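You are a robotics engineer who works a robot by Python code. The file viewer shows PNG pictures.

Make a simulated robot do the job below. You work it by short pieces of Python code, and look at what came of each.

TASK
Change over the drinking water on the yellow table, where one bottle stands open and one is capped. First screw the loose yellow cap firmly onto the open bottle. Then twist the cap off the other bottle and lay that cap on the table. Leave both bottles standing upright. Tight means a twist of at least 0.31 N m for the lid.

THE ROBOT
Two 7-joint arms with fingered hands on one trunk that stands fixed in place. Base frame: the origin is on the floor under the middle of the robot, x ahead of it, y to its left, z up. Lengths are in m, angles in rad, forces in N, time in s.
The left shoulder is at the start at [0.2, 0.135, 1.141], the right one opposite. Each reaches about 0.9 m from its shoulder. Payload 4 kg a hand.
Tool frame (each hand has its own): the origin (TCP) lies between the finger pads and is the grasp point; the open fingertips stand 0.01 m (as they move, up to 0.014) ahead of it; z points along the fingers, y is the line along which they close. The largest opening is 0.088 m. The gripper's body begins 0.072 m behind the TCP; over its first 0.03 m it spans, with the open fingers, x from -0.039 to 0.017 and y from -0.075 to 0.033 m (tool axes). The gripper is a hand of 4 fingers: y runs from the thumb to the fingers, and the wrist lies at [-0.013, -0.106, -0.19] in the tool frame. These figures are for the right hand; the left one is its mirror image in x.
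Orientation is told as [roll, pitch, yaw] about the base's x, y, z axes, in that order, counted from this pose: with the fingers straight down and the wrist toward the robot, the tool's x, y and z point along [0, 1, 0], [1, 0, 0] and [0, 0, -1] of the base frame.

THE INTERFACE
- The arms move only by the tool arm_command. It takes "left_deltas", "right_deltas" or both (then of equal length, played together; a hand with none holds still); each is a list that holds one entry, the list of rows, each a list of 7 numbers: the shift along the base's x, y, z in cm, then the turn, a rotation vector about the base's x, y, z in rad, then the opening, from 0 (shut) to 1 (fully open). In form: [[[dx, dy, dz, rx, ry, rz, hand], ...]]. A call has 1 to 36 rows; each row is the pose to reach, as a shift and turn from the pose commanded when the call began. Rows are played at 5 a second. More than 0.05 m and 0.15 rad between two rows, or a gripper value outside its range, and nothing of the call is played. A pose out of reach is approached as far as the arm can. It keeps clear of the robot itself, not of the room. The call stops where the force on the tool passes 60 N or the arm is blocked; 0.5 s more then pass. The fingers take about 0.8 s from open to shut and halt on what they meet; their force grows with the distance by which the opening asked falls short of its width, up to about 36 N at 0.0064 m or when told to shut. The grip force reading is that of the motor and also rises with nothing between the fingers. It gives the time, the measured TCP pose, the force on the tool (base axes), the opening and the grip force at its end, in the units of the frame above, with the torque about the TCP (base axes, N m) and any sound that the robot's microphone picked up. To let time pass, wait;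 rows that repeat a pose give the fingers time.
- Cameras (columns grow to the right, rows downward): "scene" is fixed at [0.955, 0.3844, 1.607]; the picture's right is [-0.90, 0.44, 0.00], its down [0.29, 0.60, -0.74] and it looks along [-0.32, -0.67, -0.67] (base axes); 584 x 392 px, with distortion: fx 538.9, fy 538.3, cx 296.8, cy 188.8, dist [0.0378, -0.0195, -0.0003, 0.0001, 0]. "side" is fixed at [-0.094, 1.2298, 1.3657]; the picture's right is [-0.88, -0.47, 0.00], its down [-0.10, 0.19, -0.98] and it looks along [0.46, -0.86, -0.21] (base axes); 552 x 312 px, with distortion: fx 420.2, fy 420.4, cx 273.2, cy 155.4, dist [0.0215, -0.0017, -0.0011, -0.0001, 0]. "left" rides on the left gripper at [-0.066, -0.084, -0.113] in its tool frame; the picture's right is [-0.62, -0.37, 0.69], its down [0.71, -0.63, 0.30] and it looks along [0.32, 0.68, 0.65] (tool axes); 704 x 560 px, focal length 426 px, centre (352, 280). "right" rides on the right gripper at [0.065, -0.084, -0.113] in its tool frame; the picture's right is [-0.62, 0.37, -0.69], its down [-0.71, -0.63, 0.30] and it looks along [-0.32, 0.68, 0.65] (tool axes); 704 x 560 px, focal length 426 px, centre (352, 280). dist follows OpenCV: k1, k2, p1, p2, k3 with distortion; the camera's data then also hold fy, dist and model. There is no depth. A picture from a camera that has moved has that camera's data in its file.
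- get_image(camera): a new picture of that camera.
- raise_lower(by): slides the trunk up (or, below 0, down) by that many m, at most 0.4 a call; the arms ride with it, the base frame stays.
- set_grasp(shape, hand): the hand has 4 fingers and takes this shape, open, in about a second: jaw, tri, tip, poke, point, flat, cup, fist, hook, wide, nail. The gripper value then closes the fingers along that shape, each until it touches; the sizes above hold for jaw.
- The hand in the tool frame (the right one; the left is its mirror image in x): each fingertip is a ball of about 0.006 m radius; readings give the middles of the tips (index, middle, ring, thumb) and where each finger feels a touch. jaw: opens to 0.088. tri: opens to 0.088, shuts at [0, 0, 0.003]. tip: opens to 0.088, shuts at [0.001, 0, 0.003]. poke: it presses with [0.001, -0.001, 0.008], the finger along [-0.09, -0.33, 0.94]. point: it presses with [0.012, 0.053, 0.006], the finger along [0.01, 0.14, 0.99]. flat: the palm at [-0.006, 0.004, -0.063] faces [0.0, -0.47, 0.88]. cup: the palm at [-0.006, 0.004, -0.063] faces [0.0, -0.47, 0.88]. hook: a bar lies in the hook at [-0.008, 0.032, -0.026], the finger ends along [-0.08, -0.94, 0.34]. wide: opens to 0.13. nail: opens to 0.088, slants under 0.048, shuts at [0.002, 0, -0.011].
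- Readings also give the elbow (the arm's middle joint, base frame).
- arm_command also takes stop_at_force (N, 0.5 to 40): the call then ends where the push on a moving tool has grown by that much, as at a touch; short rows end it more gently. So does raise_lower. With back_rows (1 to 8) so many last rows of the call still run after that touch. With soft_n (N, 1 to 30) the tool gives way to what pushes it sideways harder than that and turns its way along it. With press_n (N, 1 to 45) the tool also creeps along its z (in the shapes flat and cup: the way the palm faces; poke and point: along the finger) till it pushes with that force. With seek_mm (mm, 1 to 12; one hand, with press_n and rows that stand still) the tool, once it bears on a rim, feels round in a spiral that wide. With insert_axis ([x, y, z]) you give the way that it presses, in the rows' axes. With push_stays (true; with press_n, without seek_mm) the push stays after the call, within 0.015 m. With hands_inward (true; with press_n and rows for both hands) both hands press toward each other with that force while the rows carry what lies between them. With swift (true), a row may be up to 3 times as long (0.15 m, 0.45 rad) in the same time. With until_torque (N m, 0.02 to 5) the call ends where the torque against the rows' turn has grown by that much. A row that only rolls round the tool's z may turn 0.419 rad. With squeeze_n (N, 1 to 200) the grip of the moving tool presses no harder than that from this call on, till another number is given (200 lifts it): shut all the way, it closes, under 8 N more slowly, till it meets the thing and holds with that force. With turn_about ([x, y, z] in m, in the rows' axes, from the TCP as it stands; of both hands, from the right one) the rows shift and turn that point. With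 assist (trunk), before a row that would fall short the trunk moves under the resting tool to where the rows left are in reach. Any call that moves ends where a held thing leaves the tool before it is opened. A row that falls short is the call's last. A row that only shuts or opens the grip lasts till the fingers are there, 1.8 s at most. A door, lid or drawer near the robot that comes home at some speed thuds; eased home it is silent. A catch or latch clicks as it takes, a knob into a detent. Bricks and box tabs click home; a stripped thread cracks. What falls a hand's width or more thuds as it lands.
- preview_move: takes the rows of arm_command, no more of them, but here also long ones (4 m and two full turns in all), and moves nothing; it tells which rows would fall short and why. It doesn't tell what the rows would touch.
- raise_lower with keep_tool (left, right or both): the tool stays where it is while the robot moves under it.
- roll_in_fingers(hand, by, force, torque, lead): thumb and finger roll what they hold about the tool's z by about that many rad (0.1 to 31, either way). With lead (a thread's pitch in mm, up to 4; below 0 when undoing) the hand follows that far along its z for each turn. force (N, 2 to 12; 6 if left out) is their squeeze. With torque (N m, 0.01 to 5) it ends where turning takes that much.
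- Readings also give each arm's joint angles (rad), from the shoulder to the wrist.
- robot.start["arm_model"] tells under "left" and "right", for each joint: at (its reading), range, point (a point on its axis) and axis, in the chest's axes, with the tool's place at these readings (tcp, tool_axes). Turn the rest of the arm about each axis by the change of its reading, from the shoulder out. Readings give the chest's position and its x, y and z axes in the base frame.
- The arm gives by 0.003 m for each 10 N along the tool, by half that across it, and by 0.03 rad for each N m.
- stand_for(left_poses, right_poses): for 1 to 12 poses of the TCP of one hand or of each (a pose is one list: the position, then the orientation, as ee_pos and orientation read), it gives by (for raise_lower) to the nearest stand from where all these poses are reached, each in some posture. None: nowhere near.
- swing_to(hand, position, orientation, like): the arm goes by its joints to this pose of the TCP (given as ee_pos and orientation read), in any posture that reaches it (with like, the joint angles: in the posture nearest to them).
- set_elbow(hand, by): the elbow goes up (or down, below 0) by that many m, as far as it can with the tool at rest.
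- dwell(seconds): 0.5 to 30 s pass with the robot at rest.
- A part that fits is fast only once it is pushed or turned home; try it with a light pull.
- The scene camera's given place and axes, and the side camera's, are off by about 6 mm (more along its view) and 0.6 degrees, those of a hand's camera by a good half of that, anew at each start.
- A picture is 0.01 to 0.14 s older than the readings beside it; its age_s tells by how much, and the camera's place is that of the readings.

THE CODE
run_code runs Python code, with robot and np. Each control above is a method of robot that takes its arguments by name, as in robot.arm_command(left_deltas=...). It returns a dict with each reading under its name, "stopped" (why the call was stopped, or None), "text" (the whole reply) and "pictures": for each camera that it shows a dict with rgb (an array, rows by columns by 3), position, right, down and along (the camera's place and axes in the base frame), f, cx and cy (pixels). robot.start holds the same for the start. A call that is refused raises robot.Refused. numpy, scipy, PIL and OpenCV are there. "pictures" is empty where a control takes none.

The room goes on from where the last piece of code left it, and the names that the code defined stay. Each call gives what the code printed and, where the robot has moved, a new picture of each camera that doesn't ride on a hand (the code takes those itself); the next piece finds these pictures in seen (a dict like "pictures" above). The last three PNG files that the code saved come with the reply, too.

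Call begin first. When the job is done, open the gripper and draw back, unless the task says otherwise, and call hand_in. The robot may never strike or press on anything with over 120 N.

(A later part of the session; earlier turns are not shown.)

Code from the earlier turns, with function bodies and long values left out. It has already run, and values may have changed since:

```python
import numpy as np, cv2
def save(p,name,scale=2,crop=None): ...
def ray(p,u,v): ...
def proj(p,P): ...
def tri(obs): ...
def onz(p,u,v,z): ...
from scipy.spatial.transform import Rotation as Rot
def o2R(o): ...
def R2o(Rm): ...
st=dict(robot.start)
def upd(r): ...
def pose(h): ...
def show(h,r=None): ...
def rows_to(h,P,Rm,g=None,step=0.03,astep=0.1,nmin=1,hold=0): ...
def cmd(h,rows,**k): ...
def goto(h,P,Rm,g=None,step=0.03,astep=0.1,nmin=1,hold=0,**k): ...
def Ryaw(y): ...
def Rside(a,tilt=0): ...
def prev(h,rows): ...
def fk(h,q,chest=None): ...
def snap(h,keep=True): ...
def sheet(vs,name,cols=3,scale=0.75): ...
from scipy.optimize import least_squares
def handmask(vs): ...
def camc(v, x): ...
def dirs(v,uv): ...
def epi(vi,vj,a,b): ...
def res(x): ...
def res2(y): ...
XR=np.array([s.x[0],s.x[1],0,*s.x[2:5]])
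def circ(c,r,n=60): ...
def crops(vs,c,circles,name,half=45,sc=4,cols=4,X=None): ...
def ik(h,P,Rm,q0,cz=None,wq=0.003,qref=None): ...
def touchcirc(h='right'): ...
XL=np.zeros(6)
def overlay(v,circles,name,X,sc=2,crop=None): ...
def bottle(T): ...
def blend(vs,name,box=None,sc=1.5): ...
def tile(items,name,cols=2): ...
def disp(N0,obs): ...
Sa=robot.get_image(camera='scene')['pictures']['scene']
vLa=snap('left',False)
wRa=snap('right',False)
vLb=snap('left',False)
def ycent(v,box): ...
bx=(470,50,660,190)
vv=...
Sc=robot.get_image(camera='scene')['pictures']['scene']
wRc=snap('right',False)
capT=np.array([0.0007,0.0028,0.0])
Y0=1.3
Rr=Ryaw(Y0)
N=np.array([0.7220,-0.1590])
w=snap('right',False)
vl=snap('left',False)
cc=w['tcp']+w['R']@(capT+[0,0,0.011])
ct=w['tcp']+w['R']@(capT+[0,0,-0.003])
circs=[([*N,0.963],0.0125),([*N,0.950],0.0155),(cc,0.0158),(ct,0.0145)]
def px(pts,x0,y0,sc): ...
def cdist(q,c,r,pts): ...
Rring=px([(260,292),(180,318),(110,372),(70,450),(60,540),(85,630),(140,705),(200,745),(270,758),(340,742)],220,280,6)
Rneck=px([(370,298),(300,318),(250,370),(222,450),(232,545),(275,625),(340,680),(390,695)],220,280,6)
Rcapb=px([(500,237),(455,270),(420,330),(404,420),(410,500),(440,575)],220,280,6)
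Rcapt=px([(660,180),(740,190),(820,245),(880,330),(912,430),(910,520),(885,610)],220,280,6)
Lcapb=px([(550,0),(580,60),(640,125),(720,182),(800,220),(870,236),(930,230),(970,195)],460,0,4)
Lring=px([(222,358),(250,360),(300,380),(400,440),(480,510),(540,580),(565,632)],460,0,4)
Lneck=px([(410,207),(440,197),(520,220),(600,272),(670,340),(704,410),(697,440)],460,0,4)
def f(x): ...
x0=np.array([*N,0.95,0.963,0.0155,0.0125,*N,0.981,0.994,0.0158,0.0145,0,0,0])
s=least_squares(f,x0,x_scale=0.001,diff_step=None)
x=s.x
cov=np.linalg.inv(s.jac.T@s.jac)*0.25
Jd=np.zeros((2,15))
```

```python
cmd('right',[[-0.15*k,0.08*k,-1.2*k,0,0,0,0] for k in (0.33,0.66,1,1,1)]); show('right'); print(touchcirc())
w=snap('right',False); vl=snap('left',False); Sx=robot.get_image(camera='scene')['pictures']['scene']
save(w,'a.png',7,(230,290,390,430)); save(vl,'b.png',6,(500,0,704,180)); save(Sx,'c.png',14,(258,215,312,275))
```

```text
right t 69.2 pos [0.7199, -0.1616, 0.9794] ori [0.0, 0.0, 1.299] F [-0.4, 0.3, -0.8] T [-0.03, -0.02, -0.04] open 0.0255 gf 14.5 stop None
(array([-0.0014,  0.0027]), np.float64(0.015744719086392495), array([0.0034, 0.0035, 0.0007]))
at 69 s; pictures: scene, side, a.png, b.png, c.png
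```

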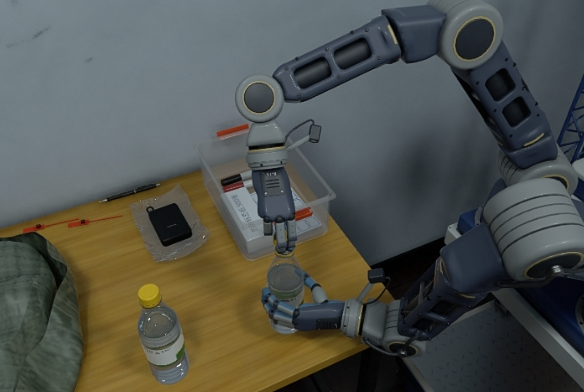

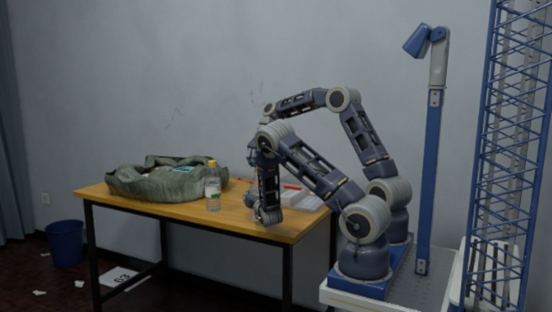

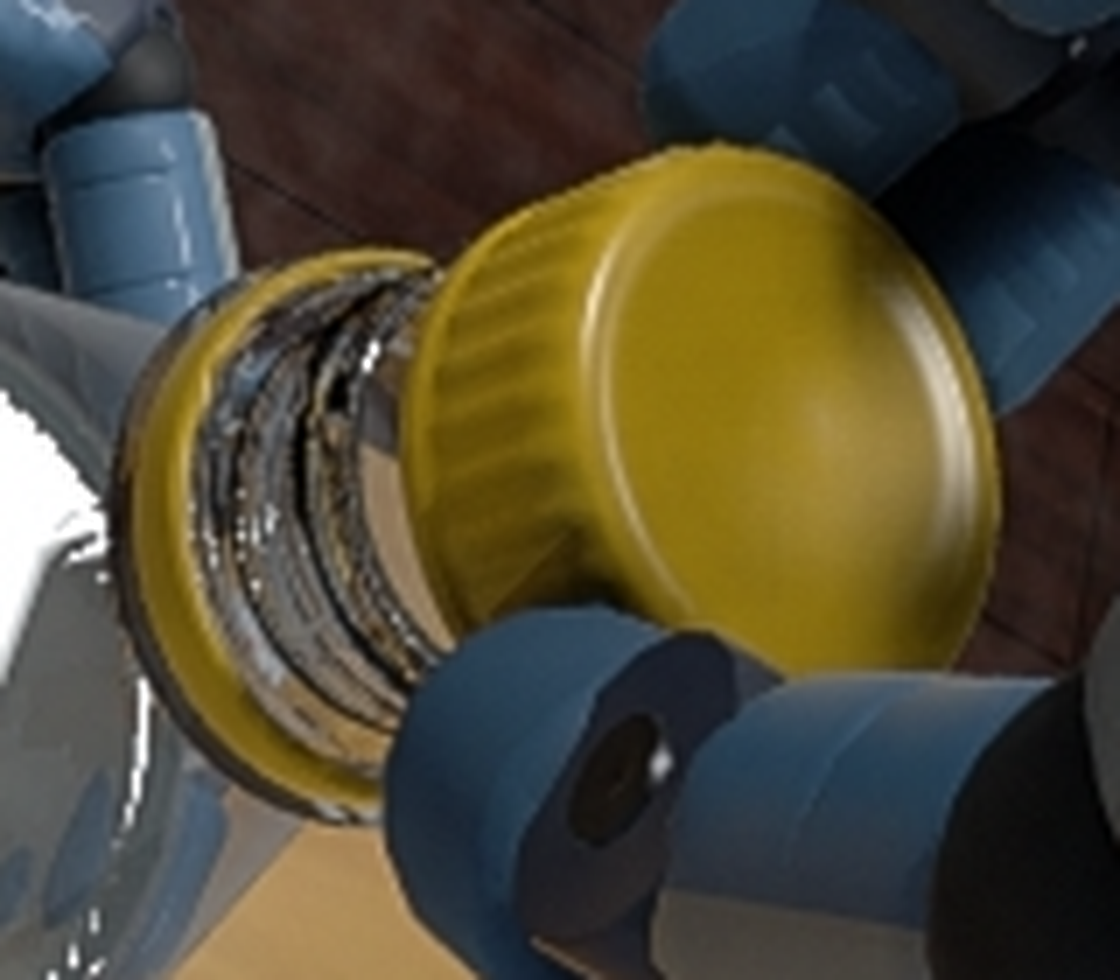

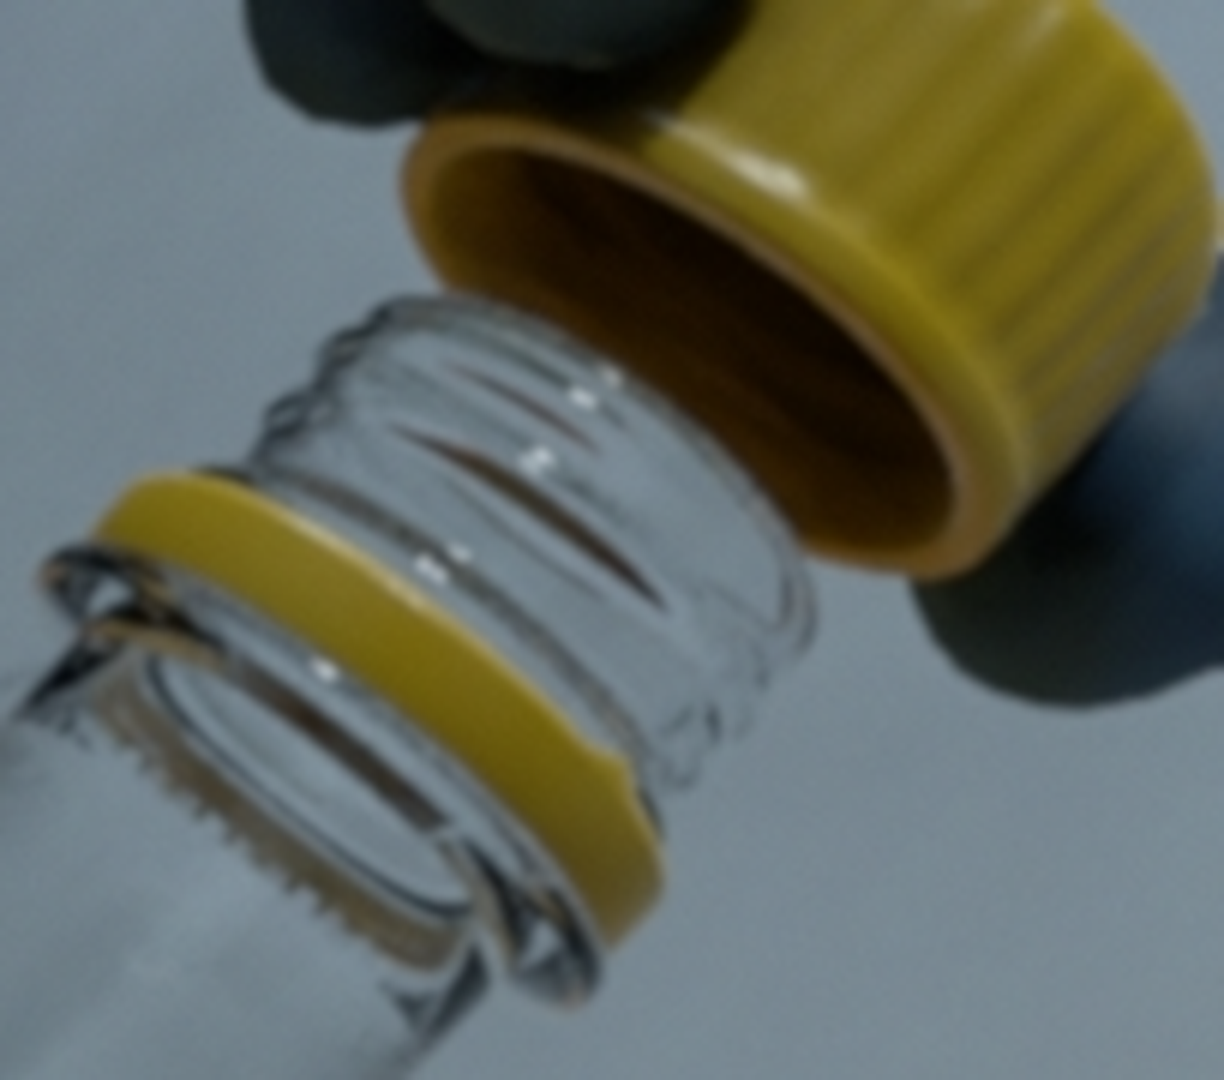

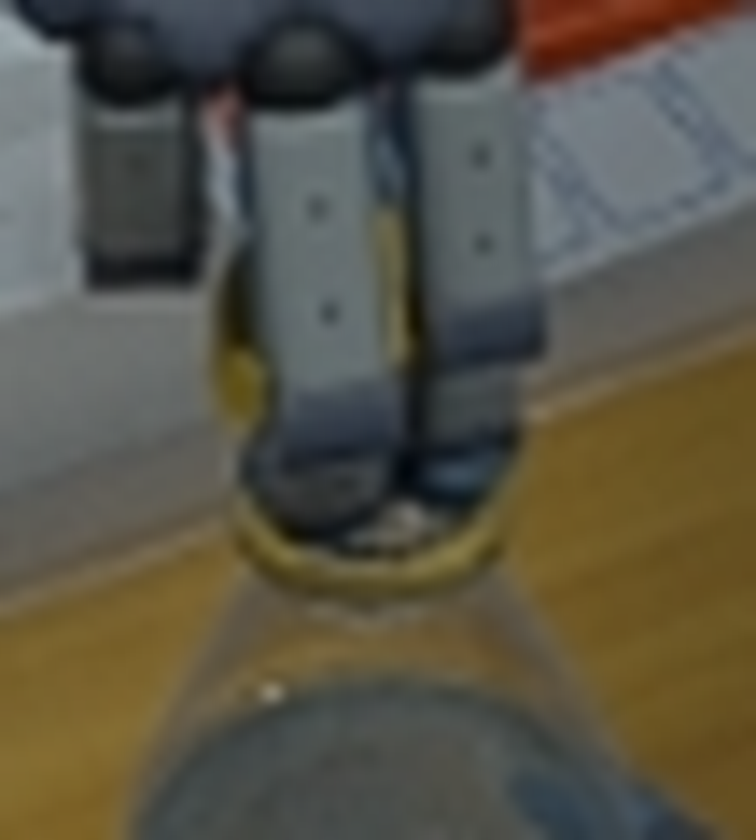

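```python
def circ3(c,r,tilt,n=721):
    t=np.linspace(0,2*np.pi,n);P=np.stack([r*np.cos(t),r*np.sin(t),0*t],1)
    return P@Rot.from_rotvec([tilt[0],tilt[1],0]).as_matrix().T+np.array(c)
def cd3(q,c,r,tilt,pts):
    pp=proj(q,circ3(c,r,tilt)); a=pp[:-1];b=pp[1:]; out=[];ctr=pp.mean(0)
    for p in pts:
        k=np.argmin((((a+b)/2-p)**2).sum(1)); t=b[k]-a[k]; n=np.array([t[1],-t[0]])/np.linalg.norm(t)
        if n@(a[k]-ctr)<0:n=-n
        out.append(n@(p-a[k]))
    return np.array(out)
Rring=px([(360,247),(290,268),(215,325),(160,410),(132,510),(148,620),(200,715),(280,785),(365,812)],230,290,7)
Rcapb=px([(520,212),(470,245),(425,310),(402,400),(405,500),(430,590),(455,635)],230,290,7)
Lcapb=px([(402,180),(412,145),(440,118),(415,240),(445,288),(810,548),(870,570),(930,578),(975,562),(1010,520)],500,0,6)
Lring=px([(92,535),(130,552),(200,575),(300,630),(400,705),(490,790),(560,870),(608,945)],500,0,6)
Lringt=px([(150,478),(200,476),(270,505),(360,565),(450,632),(540,715),(640,825),(662,875)],500,0,6)
Lneck=px([(380,312),(430,294),(520,315),(620,372),(720,462),(790,545),(817,610)],500,0,6)
Lcapin=px([(428,190),(450,155),(510,148),(600,170),(700,222),(800,298),(890,390),(945,470),(945,525),(900,550),(830,540),(460,260)],500,0,6)
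def f(x,usetilt=1):
    n=x[0:2];zr,zn,rr,rn=x[2:6];c=x[6:8];zb,zrt,rb,ri=x[8:12];tl=x[15:17]*usetilt
    ql=dict(vl);ql['position']=vl['position']+x[12:15];qr=camc(w,XR);z0=(0,0)
    return np.concatenate([cd3(qr,[*n,zr],rr,z0,Rring),cd3(qr,[*c,zb],rb,tl,Rcapb),cd3(ql,[*c,zb],rb,tl,Lcapb),cd3(ql,[*c,zb],ri,tl,Lcapin)*.5,
      cd3(ql,[*n,zr],rr,z0,Lring),cd3(ql,[*n,zrt],rr,z0,Lringt),cd3(ql,[*n,zn],rn,z0,Lneck),x[12:15]/0.004*.5,[(zn-0.964)/0.002*.5,(rb-0.0158)/0.0005*.5],x[15:17]/0.05*.5])
x0=np.array([*N,0.95,0.963,0.0155,0.0125,*N,0.972,0.953,0.0158,0.0135,0,0,0,0,0])
for ut in (1,0):
    s=least_squares(f,x0,x_scale=np.r_[np.full(15,.001),.02,.02],args=(ut,));x=s.x
    print('neck',x[:6],'cap',x[6:12],'Lcam',x[12:15],'tilt',x[15:]);print('cap-neck',x[6:8]-x[:2],'gap',x[8]-x[3],np.abs(s.fun).max(),np.std(s.fun))
    print('cap in tool',w['R'].T@(np.array([*x[6:8],x[8]])-w['tcp']))
```

```text
neck [ 0.7231 -0.1557  0.9521  0.9614  0.018   0.0118] cap [ 0.7244 -0.1556  0.9677  0.9491  0.015   0.0129] Lcam [ 0.0044 -0.0022  0.0014] tilt [-0.0518 -0.0097]
cap-neck [0.0013 0.0001] gap 0.006371416030958255 9.149076691343433 2.5266654725867435
cap in tool [-0.0027  0.0069  0.0117]
neck [ 0.7234 -0.1555  0.9517  0.9608  0.018   0.0117] cap [ 0.7245 -0.1551  0.9671  0.9486  0.0148  0.0124] Lcam [ 0.0055 -0.0026  0.0012] tilt [0. 0.]
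cap-neck [0.0011 0.0004] gap 0.006309137068559512 9.089184540984443 2.610369387694773
cap in tool [-0.0027  0.0075  0.0123]
at 69 s; pictures: none, as the robot has not moved
```

```python
x0=np.array([0.721,-0.1573,0.9502,0.965,0.0158,0.0129,0.7233,-0.1572,0.973,0.954,0.016,0.0138,-0.0044,0.0011,0.0027,0,0])
for ut in (1,0):
    s=least_squares(f,x0,x_scale=np.r_[np.full(15,.001),.02,.02],args=(ut,),loss='soft_l1');x=s.x
    print('neck',x[:6],'cap',x[6:12],'Lcam',x[12:15],'tilt',x[15:]);print('cap-neck',x[6:8]-x[:2],'gap',x[8]-x[3],np.abs(s.fun).max(),np.std(s.fun))
    print('cap in tool',w['R'].T@(np.array([*x[6:8],x[8]])-w['tcp']))
    print(np.round(s.fun,1))
```

```text
neck [ 0.722  -0.1559  0.9491  0.9645  0.0161  0.0123] cap [ 0.7239 -0.1566  0.9714  0.9524  0.0161  0.0139] Lcam [-0.0028  0.002   0.0021] tilt [-0.0547 -0.0232]
cap-neck [ 0.0019 -0.0006] gap 0.006879369386617817 1.849447565690188 0.572908481805666
cap in tool [-0.0025  0.0059  0.008 ]
[ 1.8  0.  -1.2 -0.9  0.6  0.7  0.2 -0.  -0.3 -0.1  0.   0.1 -0.   0.   0.2 -0.2 -0.6 -0.9  0.5  0.4  0.5 -0.5  0.1  0.3 -0.5  1.6  0.6  0.6  0.2  0.2 -0.1
 -0.6 -0.9 -0.5 -0.2  0.2  0.1 -0.4  0.1 -1.6 -0.5  0.4  0.5  0.  -0.2  0.4 -0.9  0.8  0.9 -0.1 -0.2 -0.6  0.2 -0.3 -0.   0.1  0.5  0.3 -0.7 -0.3 -0.  -0.4
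  0.3  0.3  0.1  0.3 -0.5 -0.2]
neck [ 0.7222 -0.1557  0.9487  0.9641  0.0162  0.0123] cap [ 0.7238 -0.156   0.9708  0.952   0.0158  0.0134] Lcam [-0.0026  0.0022  0.0017] tilt [0. 0.]
cap-neck [ 0.0016 -0.0003] gap 0.006714491241513021 3.4355143560095494 0.9125950567330294
cap in tool [-0.0022  0.0064  0.0086]
[ 1.9  0.  -1.2 -0.9  0.6  0.7  0.3 -0.  -0.2 -0.5  0.1  0.3  0.1  0.  -0.  -0.4  0.5 -0.  -0.5  0.6 -0.2 -3.4 -2.2 -0.6  0.5  3.1  1.5  1.1 -0.5 -1.2 -1.6
 -1.8 -1.3  0.3  1.   0.3 -0.7 -0.2  0.1 -1.6 -0.4  0.5  0.6  0.1 -0.2  0.4 -0.9  0.8  0.9 -0.  -0.1 -0.5  0.2 -0.3 -0.   0.1  0.5  0.3 -0.7 -0.3 -0.  -0.3
  0.3  0.2  0.  -0.   0.   0. ]
at 69 s; pictures: none, as the robot has not moved
```

```python
capB=np.array([0.0,0.003,0.010])
ab=list(map(float,pose('right')[1]@capB))
cmd('right',[[-0.19*k,0.06*k,-0.2*k,0.05*k,0.02*k,0,0] for k in (0.33,0.66,1,1,1)],turn_about=ab); show('right'); print(touchcirc())
w=snap('right',False); vl=snap('left',False); Sx=robot.get_image(camera='scene')['pictures']['scene']
save(w,'a.png',7,(230,290,390,430)); save(vl,'b.png',6,(500,0,704,180)); save(Sx,'c.png',14,(258,215,312,275))
```

```text
right t 70.3 pos [0.7187, -0.1596, 0.9786] ori [0.035, -0.043, 1.299] F [-0.2, 0.5, 0.0] T [-0.01, -0.01, 0.0] open 0.0255 gf 14.6 stop None
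(array([0.0024, 0.0025]), np.float64(0.015923950528476026), array([0.0022, 0.0018, 0.0007]))
at 70 s; pictures: scene, side, a.png, b.png, c.png
```

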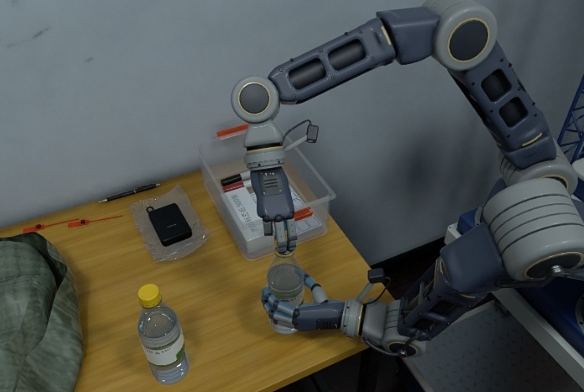

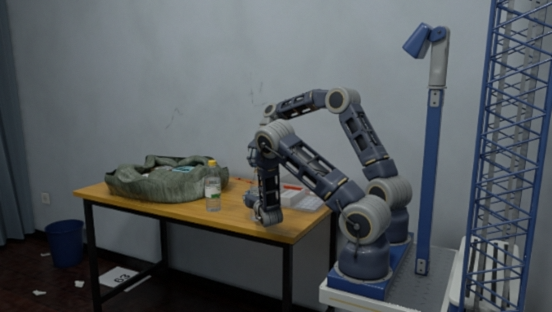

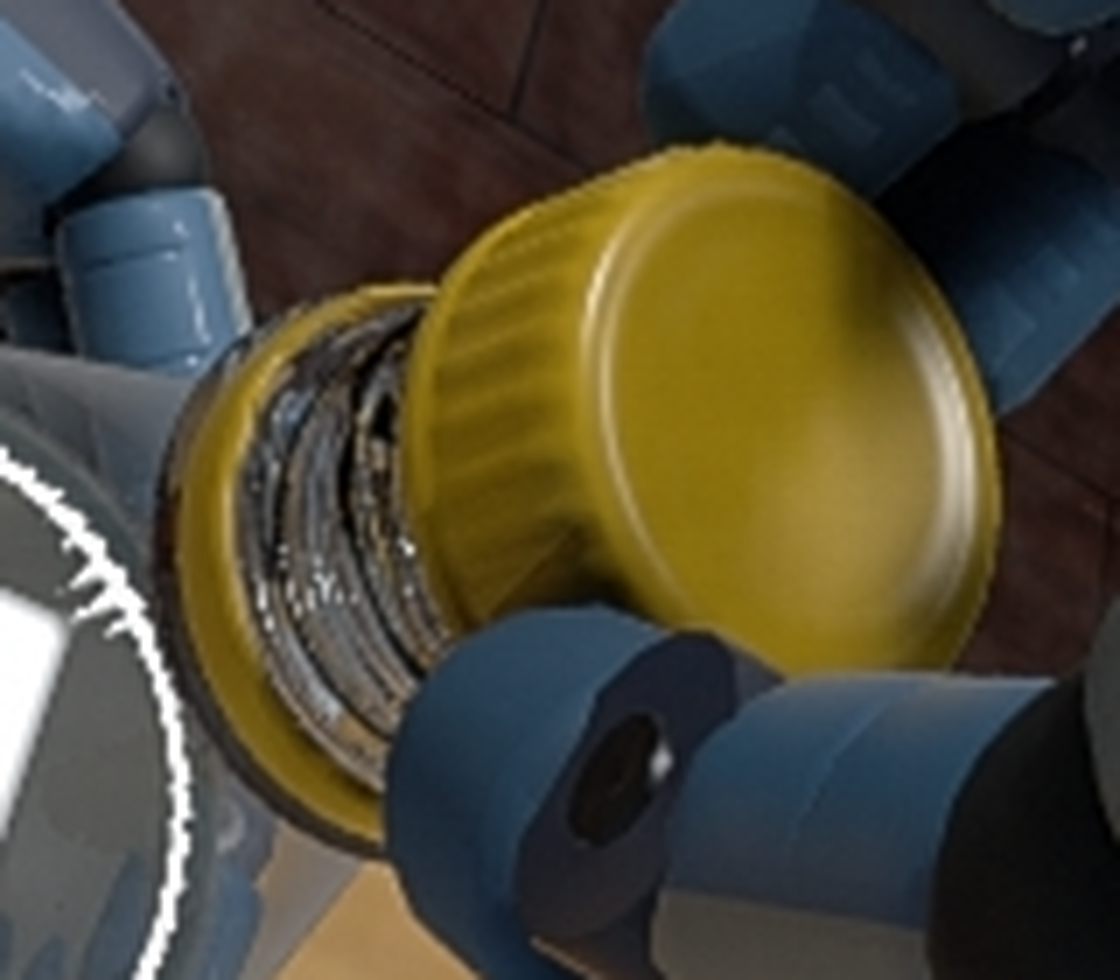

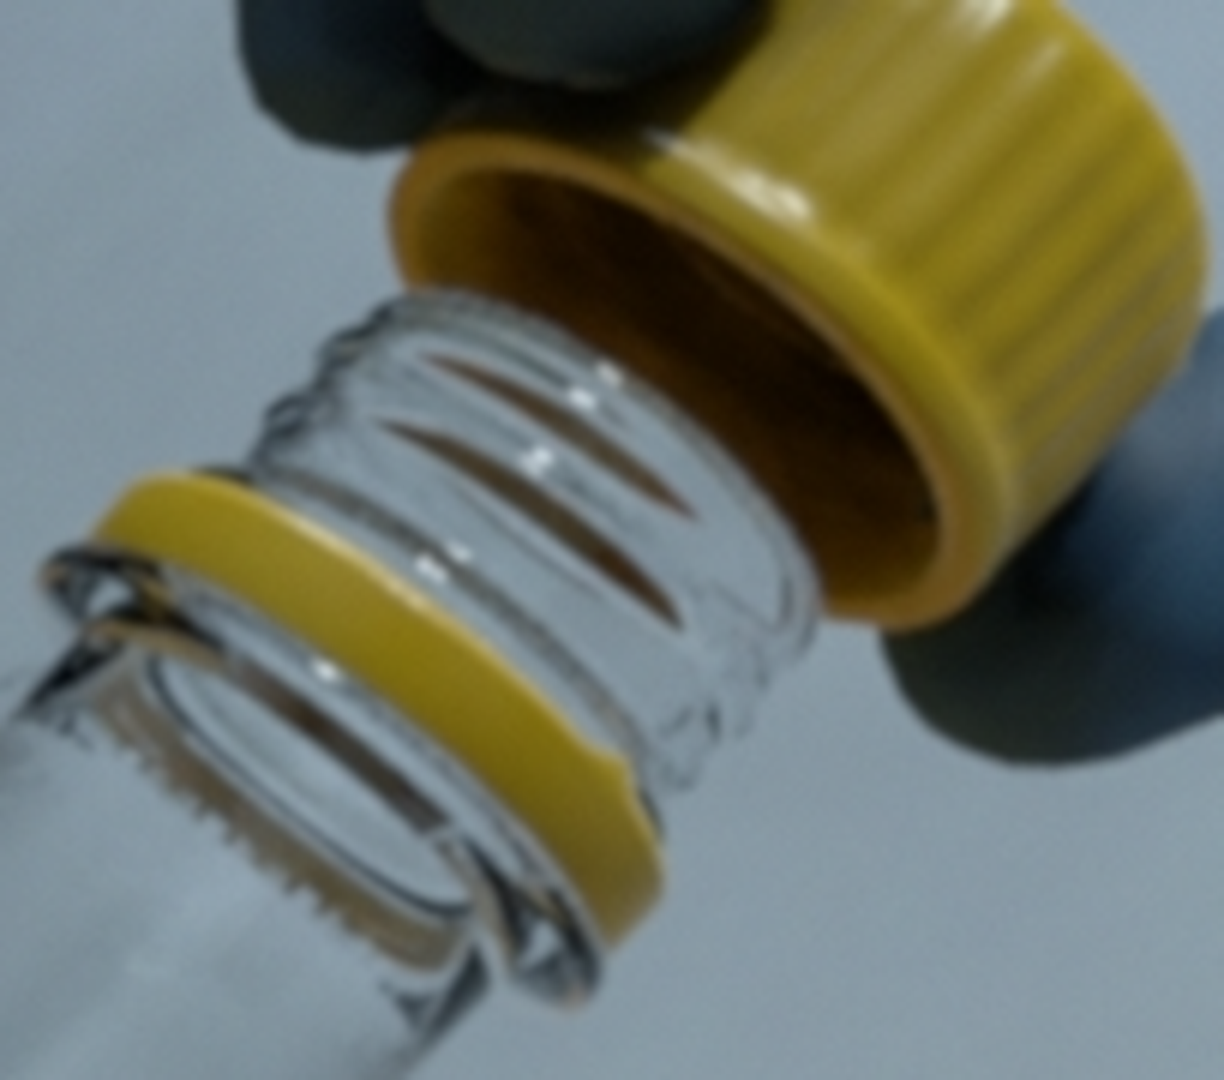

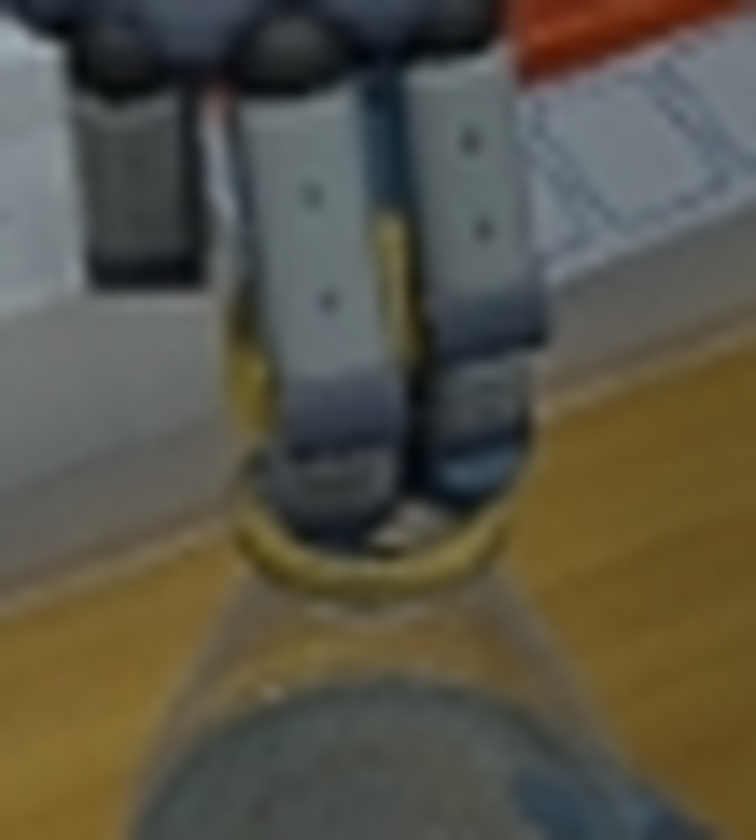

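```python
Rring=px([(400,282),(335,298),(270,345),(212,430),(180,530),(190,630),(235,720),(300,790),(370,833)],230,290,7)
Lcapb=px([(390,215),(400,175),(430,145),(398,260),(408,285),(830,615),(885,628),(925,625),(960,608),(995,565)],500,0,6)
Lcapin=px([(418,225),(440,183),(500,168),(590,188),(690,242),(790,322),(875,415),(930,505),(932,565),(890,597),(840,592),(435,272)],500,0,6)
x0=np.array([0.722,-0.156,0.949,0.9645,0.016,0.0123,0.722,-0.156,0.97,0.9524,0.016,0.0138,-0.0028,0.002,0.002,0,0])
for ut in (1,0):
    s=least_squares(f,x0,x_scale=np.r_[np.full(15,.001),.02,.02],args=(ut,),loss='soft_l1');x=s.x
    print('neck',x[:6],'cap',x[6:12],'Lcam',x[12:15],'tilt',x[15:]);print('cap-neck',x[6:8]-x[:2],'gap',x[8]-x[3],np.abs(s.fun).max(),np.std(s.fun))
    print('cap in tool',w['R'].T@(np.array([*x[6:8],x[8]])-w['tcp']))
```

```text
neck [ 0.7215 -0.1568  0.9488  0.9641  0.016   0.0123] cap [ 0.7216 -0.157   0.9689  0.9521  0.016   0.0139] Lcam [-0.0028  0.0008  0.002 ] tilt [-0.008  -0.0111]
cap-neck [ 0.0001 -0.0002] gap 0.0048105096508681555 1.8812144868560416 0.5674179761970766
cap in tool [-0.0024  0.0029  0.0097]
neck [ 0.7215 -0.1567  0.9486  0.964   0.016   0.0122] cap [ 0.7215 -0.1569  0.9688  0.952   0.0159  0.0137] Lcam [-0.0026  0.0007  0.0018] tilt [0. 0.]
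cap-neck [ 0.     -0.0002] gap 0.004778618247864297 1.9666355845375947 0.5810974601772102
cap in tool [-0.0023  0.003   0.0099]
at 70 s; pictures: none, as the robot has not moved
```

```python
zhover=st['right_ee_pos'][2]
r=cmd('right',[[0,0,-0.08*i,0,0,0,0] for i in range(1,23)],stop_at_force=3); show('right'); show('left'); print(r['text'].split('\n')[-1])
r=upd(robot.dwell(seconds=1)); print(st['right_mean force'],st['left_mean force'],zhover-st['right_ee_pos'][2],st['right_touch'])
w=snap('right',False); vl=snap('left',False)
save(w,'a.png',6,(230,290,390,430)); save(vl,'b.png',5,(480,0,704,200))
```

```text
right t 74.4 pos [0.717, -0.1608, 0.9662] ori [0.032, -0.043, 1.302] F [-0.5, 1.5, 2.0] T [0.01, 0.0, 0.01] open 0.0255 gf 14.9 stop stopped in row 18 (right hand): the force on the tool changed by as much as was asked; the commanded pose now lies on the row's line, as far along as the tool got
left t 74.4 pos [0.7205, -0.1631, 0.8545] ori [-1.57, -0.007, 0.221] F [0.5, -0.5, 1.8] T [0.08, 0.01, -0.02] open 0.0526 gf 25.1 stop stopped in row 18 (right hand): the force on the tool changed by as much as was asked; the commanded pose now lies on the row's line, as far along as the tool got
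stopped in row 18 (right hand): the force on the tool changed by as much as was asked; the commanded pose now lies on the row's line, as far along as the tool got
[-0.25, 0.17, 1.58] [0.95, -0.67, 0.83] 0.012400000000000078 [[0.0062, 0.0166, 0.0034], [-0.0047, 0.0167, 0.0028], None, [0.0002, -0.0129, 0.0016]]
at 75 s; pictures: scene, side, a.png, b.png
```

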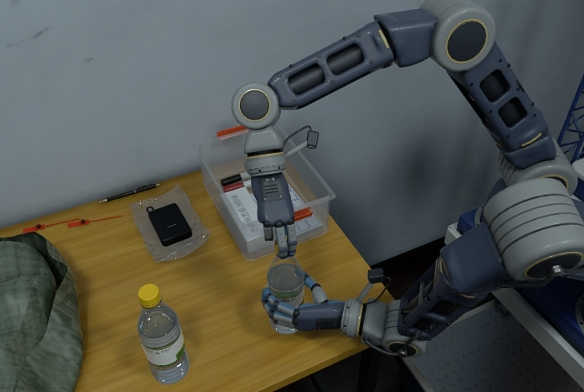

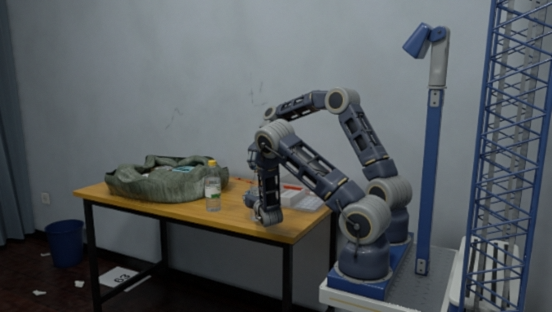

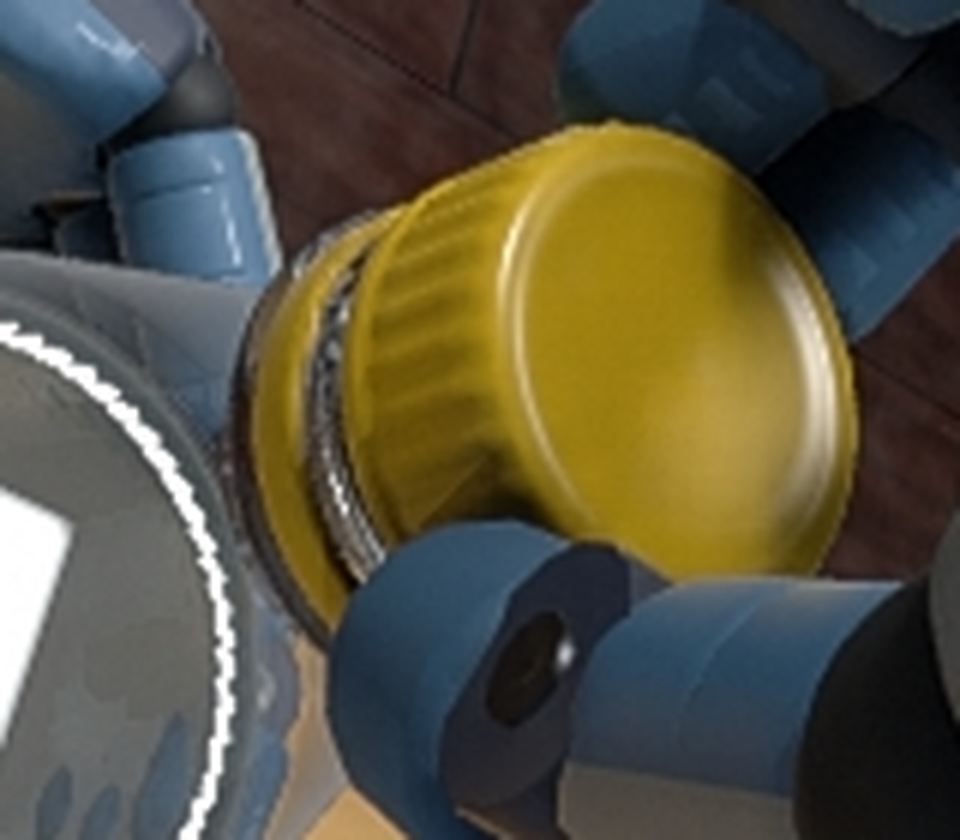

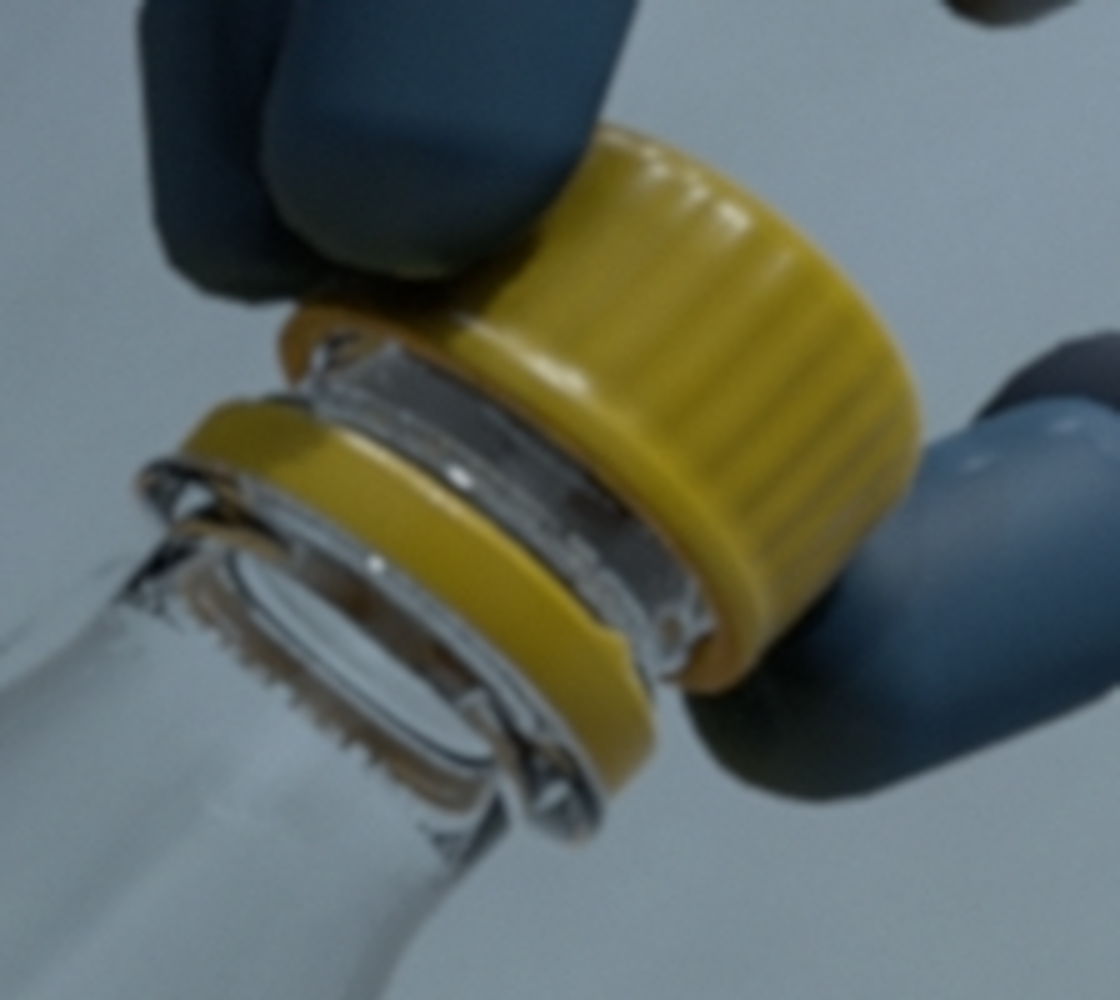

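```python
capT=np.array([0.0003,0.0026,0.003])
def turn(ang,astep=0.08,g=0,dz=0,about=None,hold=0,**k):
    n=int(np.ceil(abs(ang)/astep))
    ab=list(map(float,pose('right')[1]@(capT if about is None else about)))
    rows=[[0,0,dz*100*i/n,0,0,ang*i/n,g] for i in range(1,n+1)]; rows+=[rows[-1]]*hold
    r=cmd('right',rows,turn_about=ab,**k); show('right'); print('   left F',st['left_contact_force'],'T',st['left_torque'],[ (a,b) for a,b in r.items() if 'sound' in a or 'hear' in a]); return r
print(prev('right',[[0,0,0,0,0,-0.2*i,0] for i in range(1,13)]))
r=turn(-0.6,press_n=4,until_torque=0.2); print(r['text'])
vl=snap('left',False); save(vl,'b.png',5,(480,0,704,200))
```

```text
every row is in reach
right fingertips at the last pose, as now bent (base frame): [[0.734, -0.176, 0.964], [0.722, -0.182, 0.963], [0.696, -0.167, 1.02], [0.711, -0.146, 0.963]]
right t 77.4 pos [0.7179, -0.1608, 0.9651] ori [0.031, -0.046, 0.697] F [0.8, 1.6, 5.4] T [-0.03, -0.01, 0.04] open 0.026 gf 14.8 stop None
   left F [0.1, -1.2, 1.0] T [0.03, -0.05, -0.01] []
clock: 77.4
left_ee_pos: [0.7202, -0.1633, 0.8544]
left_orientation: [-1.57, -0.007, 0.221]
left_contact_force: [0.1, -1.2, 1.0]
left_torque: [0.03, -0.05, -0.01]
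left_opening: 0.0525
left_grasp_force: 25.3
left_shape: jaw
left_fingertips: [[-0.0048, 0.0322, 0.0027], [0.0086, 0.0338, 0.0028], [0.0226, 0.0339, -0.0001], [-0.0002, -0.0336, 0.0027]]
left_touch: [[-0.0047, 0.0305, 0.0022], [0.0091, 0.0309, 0.0019], [0.0226, 0.0301, 0.0007], [0.0001, -0.0307, 0.0019]]
left_joint angles: [-0.07, 0.899, 0.335, 2.077, -0.424, -1.29, 1.407]
left_elbow: [0.5008, 0.1031, 1.1413]
right_ee_pos: [0.7179, -0.1608, 0.9651]
right_orientation: [0.031, -0.046, 0.697]
right_contact_force: [0.8, 1.6, 5.4]
right_torque: [-0.03, -0.01, 0.04]
right_opening: 0.026
right_grasp_force: 14.8
right_shape: tri
right_fingertips: [[0.007, 0.0195, 0.0028], [-0.0073, 0.0197, 0.0035], [-0.0201, -0.0026, -0.0546], [0.0003, -0.0169, 0.0018]]
right_touch: [[0.0054, 0.0169, 0.0032], [-0.0045, 0.0179, 0.0028], -, [-0.0001, -0.0134, 0.0009]]
right_joint angles: [0.387, 0.344, 0.171, 1.724, 0.735, 0.796, -1.377]
right_elbow: [0.3488, -0.1872, 1.2677]
right joints allow a turn about the tool's z of: [3.316, -1.92]
trunk travel left (down, up): [-0.397, 0.373]
chest position: [0.2021, -0.0004, 0.9403]
chest axes: [[1.0, 0.0, -0.0015], [0.0, 1.0, 0.0002], [0.0015, -0.0002, 1.0]]
at 77 s; pictures: scene, side, b.png
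```

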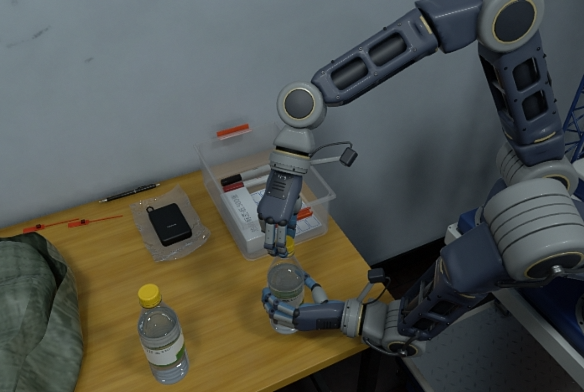

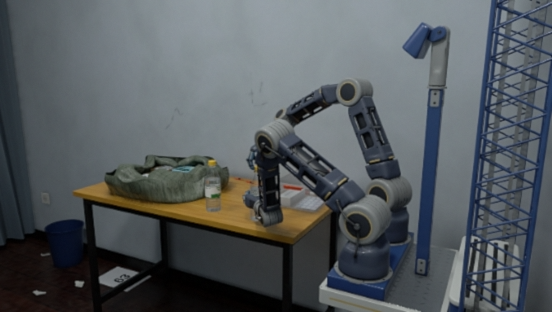

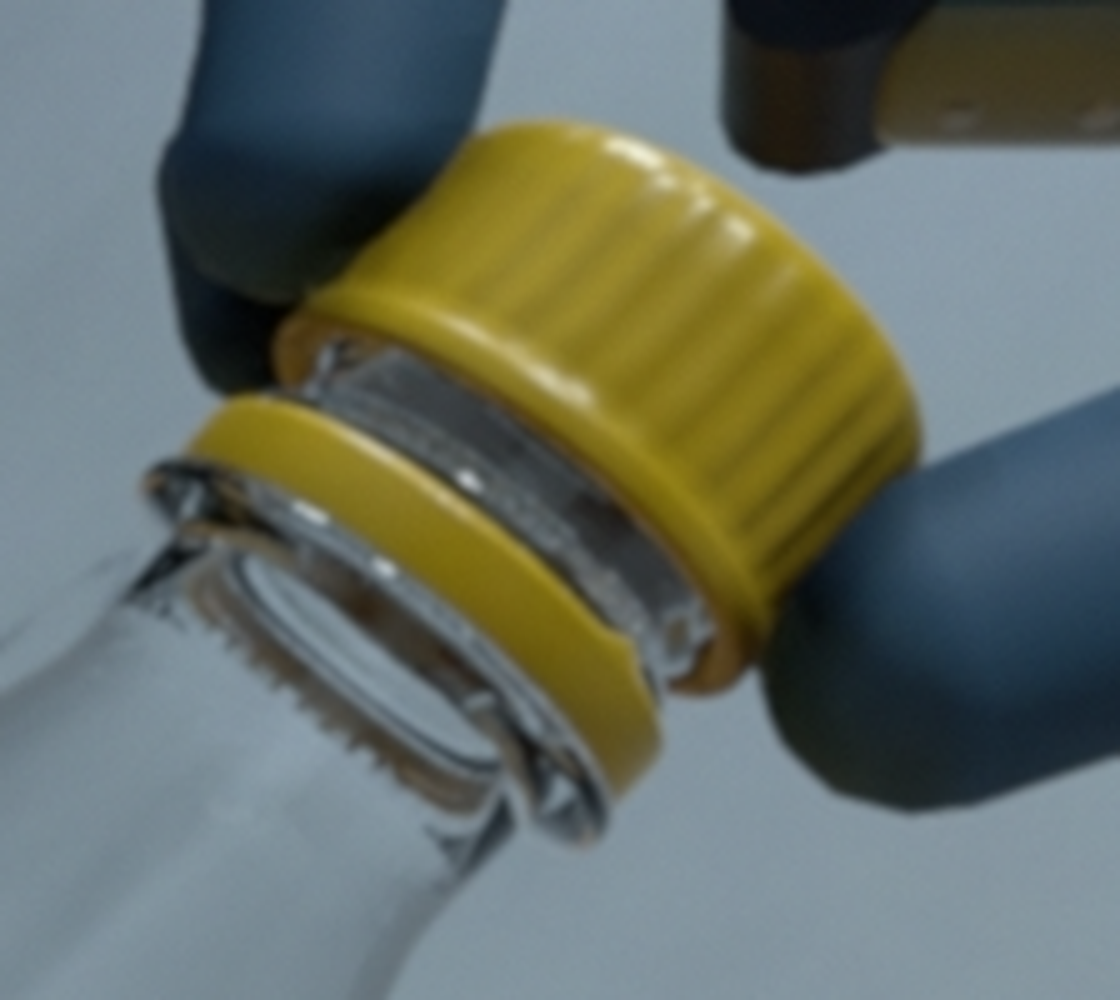

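```python
total=0.6; pics=[vl]
for a in (-0.7,-0.6):
    y0=st['right_orientation'][2]; r=turn(a,press_n=4,until_torque=0.2); total+=y0-st['right_orientation'][2]
    pics.append(snap('left',False))
    if r['stopped']: break
print(total)
tile([(p,(480,0,704,200),2.5) for p in pics],'b.png',3)
```

```text
right t 79.7 pos [0.7156, -0.1599, 0.9635] ori [0.028, -0.042, -0.001] F [1.2, 2.4, 3.5] T [0.0, 0.0, 0.0] open 0.026 gf 14.9 stop None
   left F [-2.1, -0.1, -0.2] T [0.02, -0.04, -0.02] []
right t 81.7 pos [0.716, -0.1572, 0.964] ori [0.029, -0.046, -0.602] F [1.6, 1.7, 3.7] T [0.03, 0.01, 0.06] open 0.0262 gf 15.2 stop None
   left F [-0.6, -1.4, 0.8] T [0.03, -0.09, -0.04] []
1.899
at 82 s; pictures: scene, side, b.png
```

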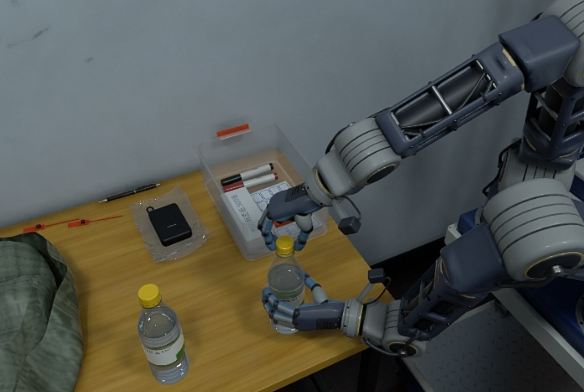

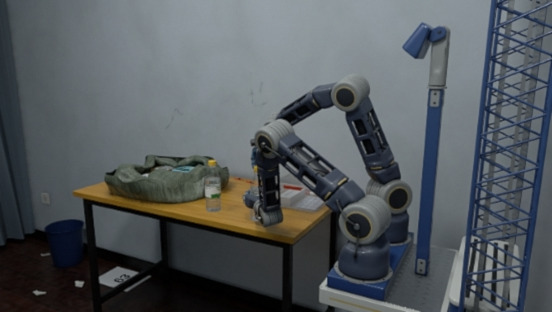

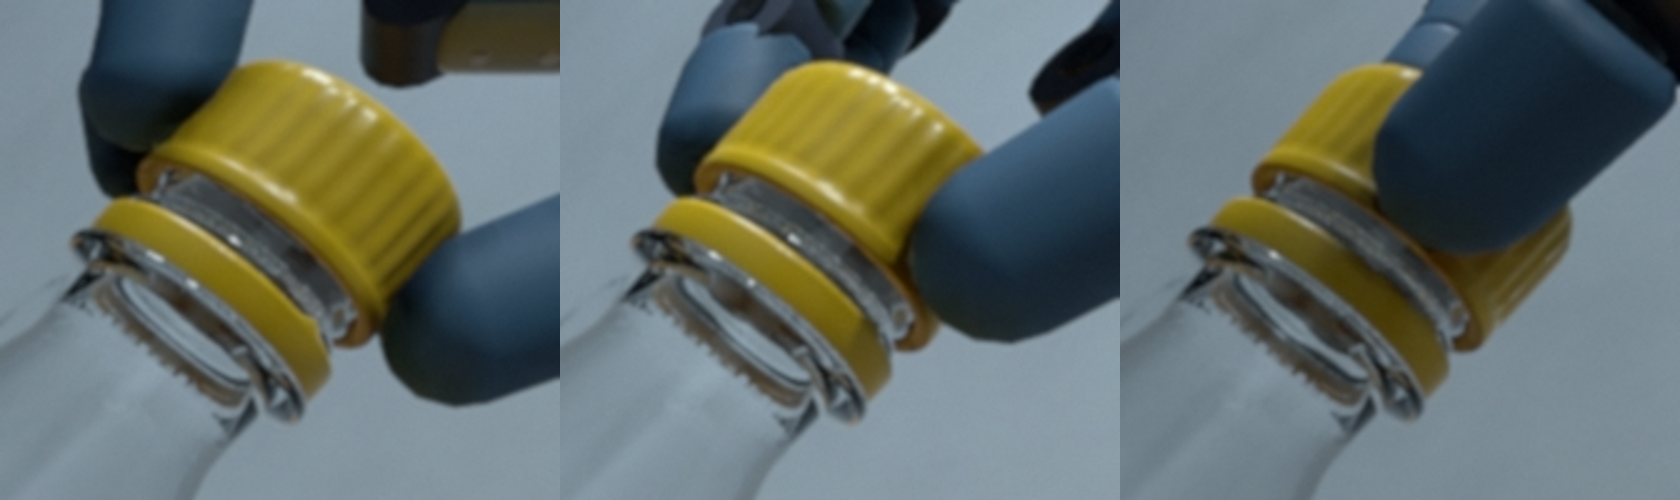

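```python
def capaxis():
    p,Rm=pose('right'); return p+Rm@capT
print(capaxis())
cmd('right',[[0,0,0.08,0,0,0,g] for g in (0.3,0.4,0.55,0.55)]); show('right'); print(st.get('right_touch'))
va=snap('left',False)
# remove the tilt, then turn back
p,Rm=pose('right'); rv=Rot.from_matrix(Ryaw(st['right_orientation'][2])@Rm.T).as_rotvec()
cmd('right',[[0,0,0,*(rv*k),0.55] for k in (0.5,1)],turn_about=list(map(float,Rm@capT))); show('right')
turn(1.9,astep=0.14,g=0.55,hold=1); print(capaxis(),st.get('right_touch'))
vb=snap('left',False)
cmd('right',[[0,0,0,0,0,0,g] for g in (0.45,0.39,0.34,0.3,0,0,0)],squeeze_n=15); show('right'); show('left'); print(st['right_fingertips'],st['right_touch'],touchcirc())
vc=snap('left',False)
tile([(p,(480,0,704,200),2.5) for p in (va,vb,vc)],'b.png',3)
```

```text
[ 0.7185 -0.1584  0.9611]
right t 83.7 pos [0.7157, -0.157, 0.9636] ori [0.028, -0.043, -0.601] F [-0.2, 0.3, 0.5] T [0.01, 0.0, 0.01] open 0.0473 gf 0.1 stop None
[[0.0061, 0.0159, 0.0026], [-0.0047, 0.0156, 0.0021], None, [-0.0005, -0.0123, 0.0025]]
right t 84.5 pos [0.7157, -0.1574, 0.9646] ori [0.005, 0.004, -0.602] F [0.3, 0.1, -0.1] T [-0.01, 0.02, 0.0] open 0.0473 gf 0.0 stop None
right t 87.9 pos [0.7182, -0.1612, 0.9628] ori [0.001, -0.001, 1.299] F [-1.7, 0.8, 0.9] T [0.01, 0.02, 0.03] open 0.0473 gf 0.1 stop None
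   left F [-1.0, -0.8, -0.1] T [0.04, -0.04, -0.02] []
[ 0.7186 -0.1586  0.9598] [[0.0061, 0.0159, 0.0026], [-0.0047, 0.0156, 0.0021], None, [-0.0005, -0.0123, 0.0025]]
right t 90.0 pos [0.7183, -0.1608, 0.9628] ori [0.002, 0.0, 1.293] F [0.3, 1.0, -0.7] T [0.0, -0.02, -0.02] open 0.0262 gf 15.2 stop None
left t 90.0 pos [0.7203, -0.1631, 0.8544] ori [-1.568, -0.006, 0.224] F [0.2, -0.1, 0.1] T [0.04, -0.05, 0.02] open 0.0529 gf 25.2 stop None
[[0.0077, 0.0192, 0.0029], [-0.0069, 0.0195, 0.0031], [-0.0212, -0.0058, -0.0528], [-0.0005, -0.0173, 0.0017]] [[0.0076, 0.0175, 0.0025], [-0.0051, 0.0175, 0.0028], None, [0.0006, -0.0133, 0.0018]] (array([0.0013, 0.0027]), np.float64(0.016060885735843914), array([0.0025, 0.0028, 0.0018]))
at 90 s; pictures: scene, side, b.png
```

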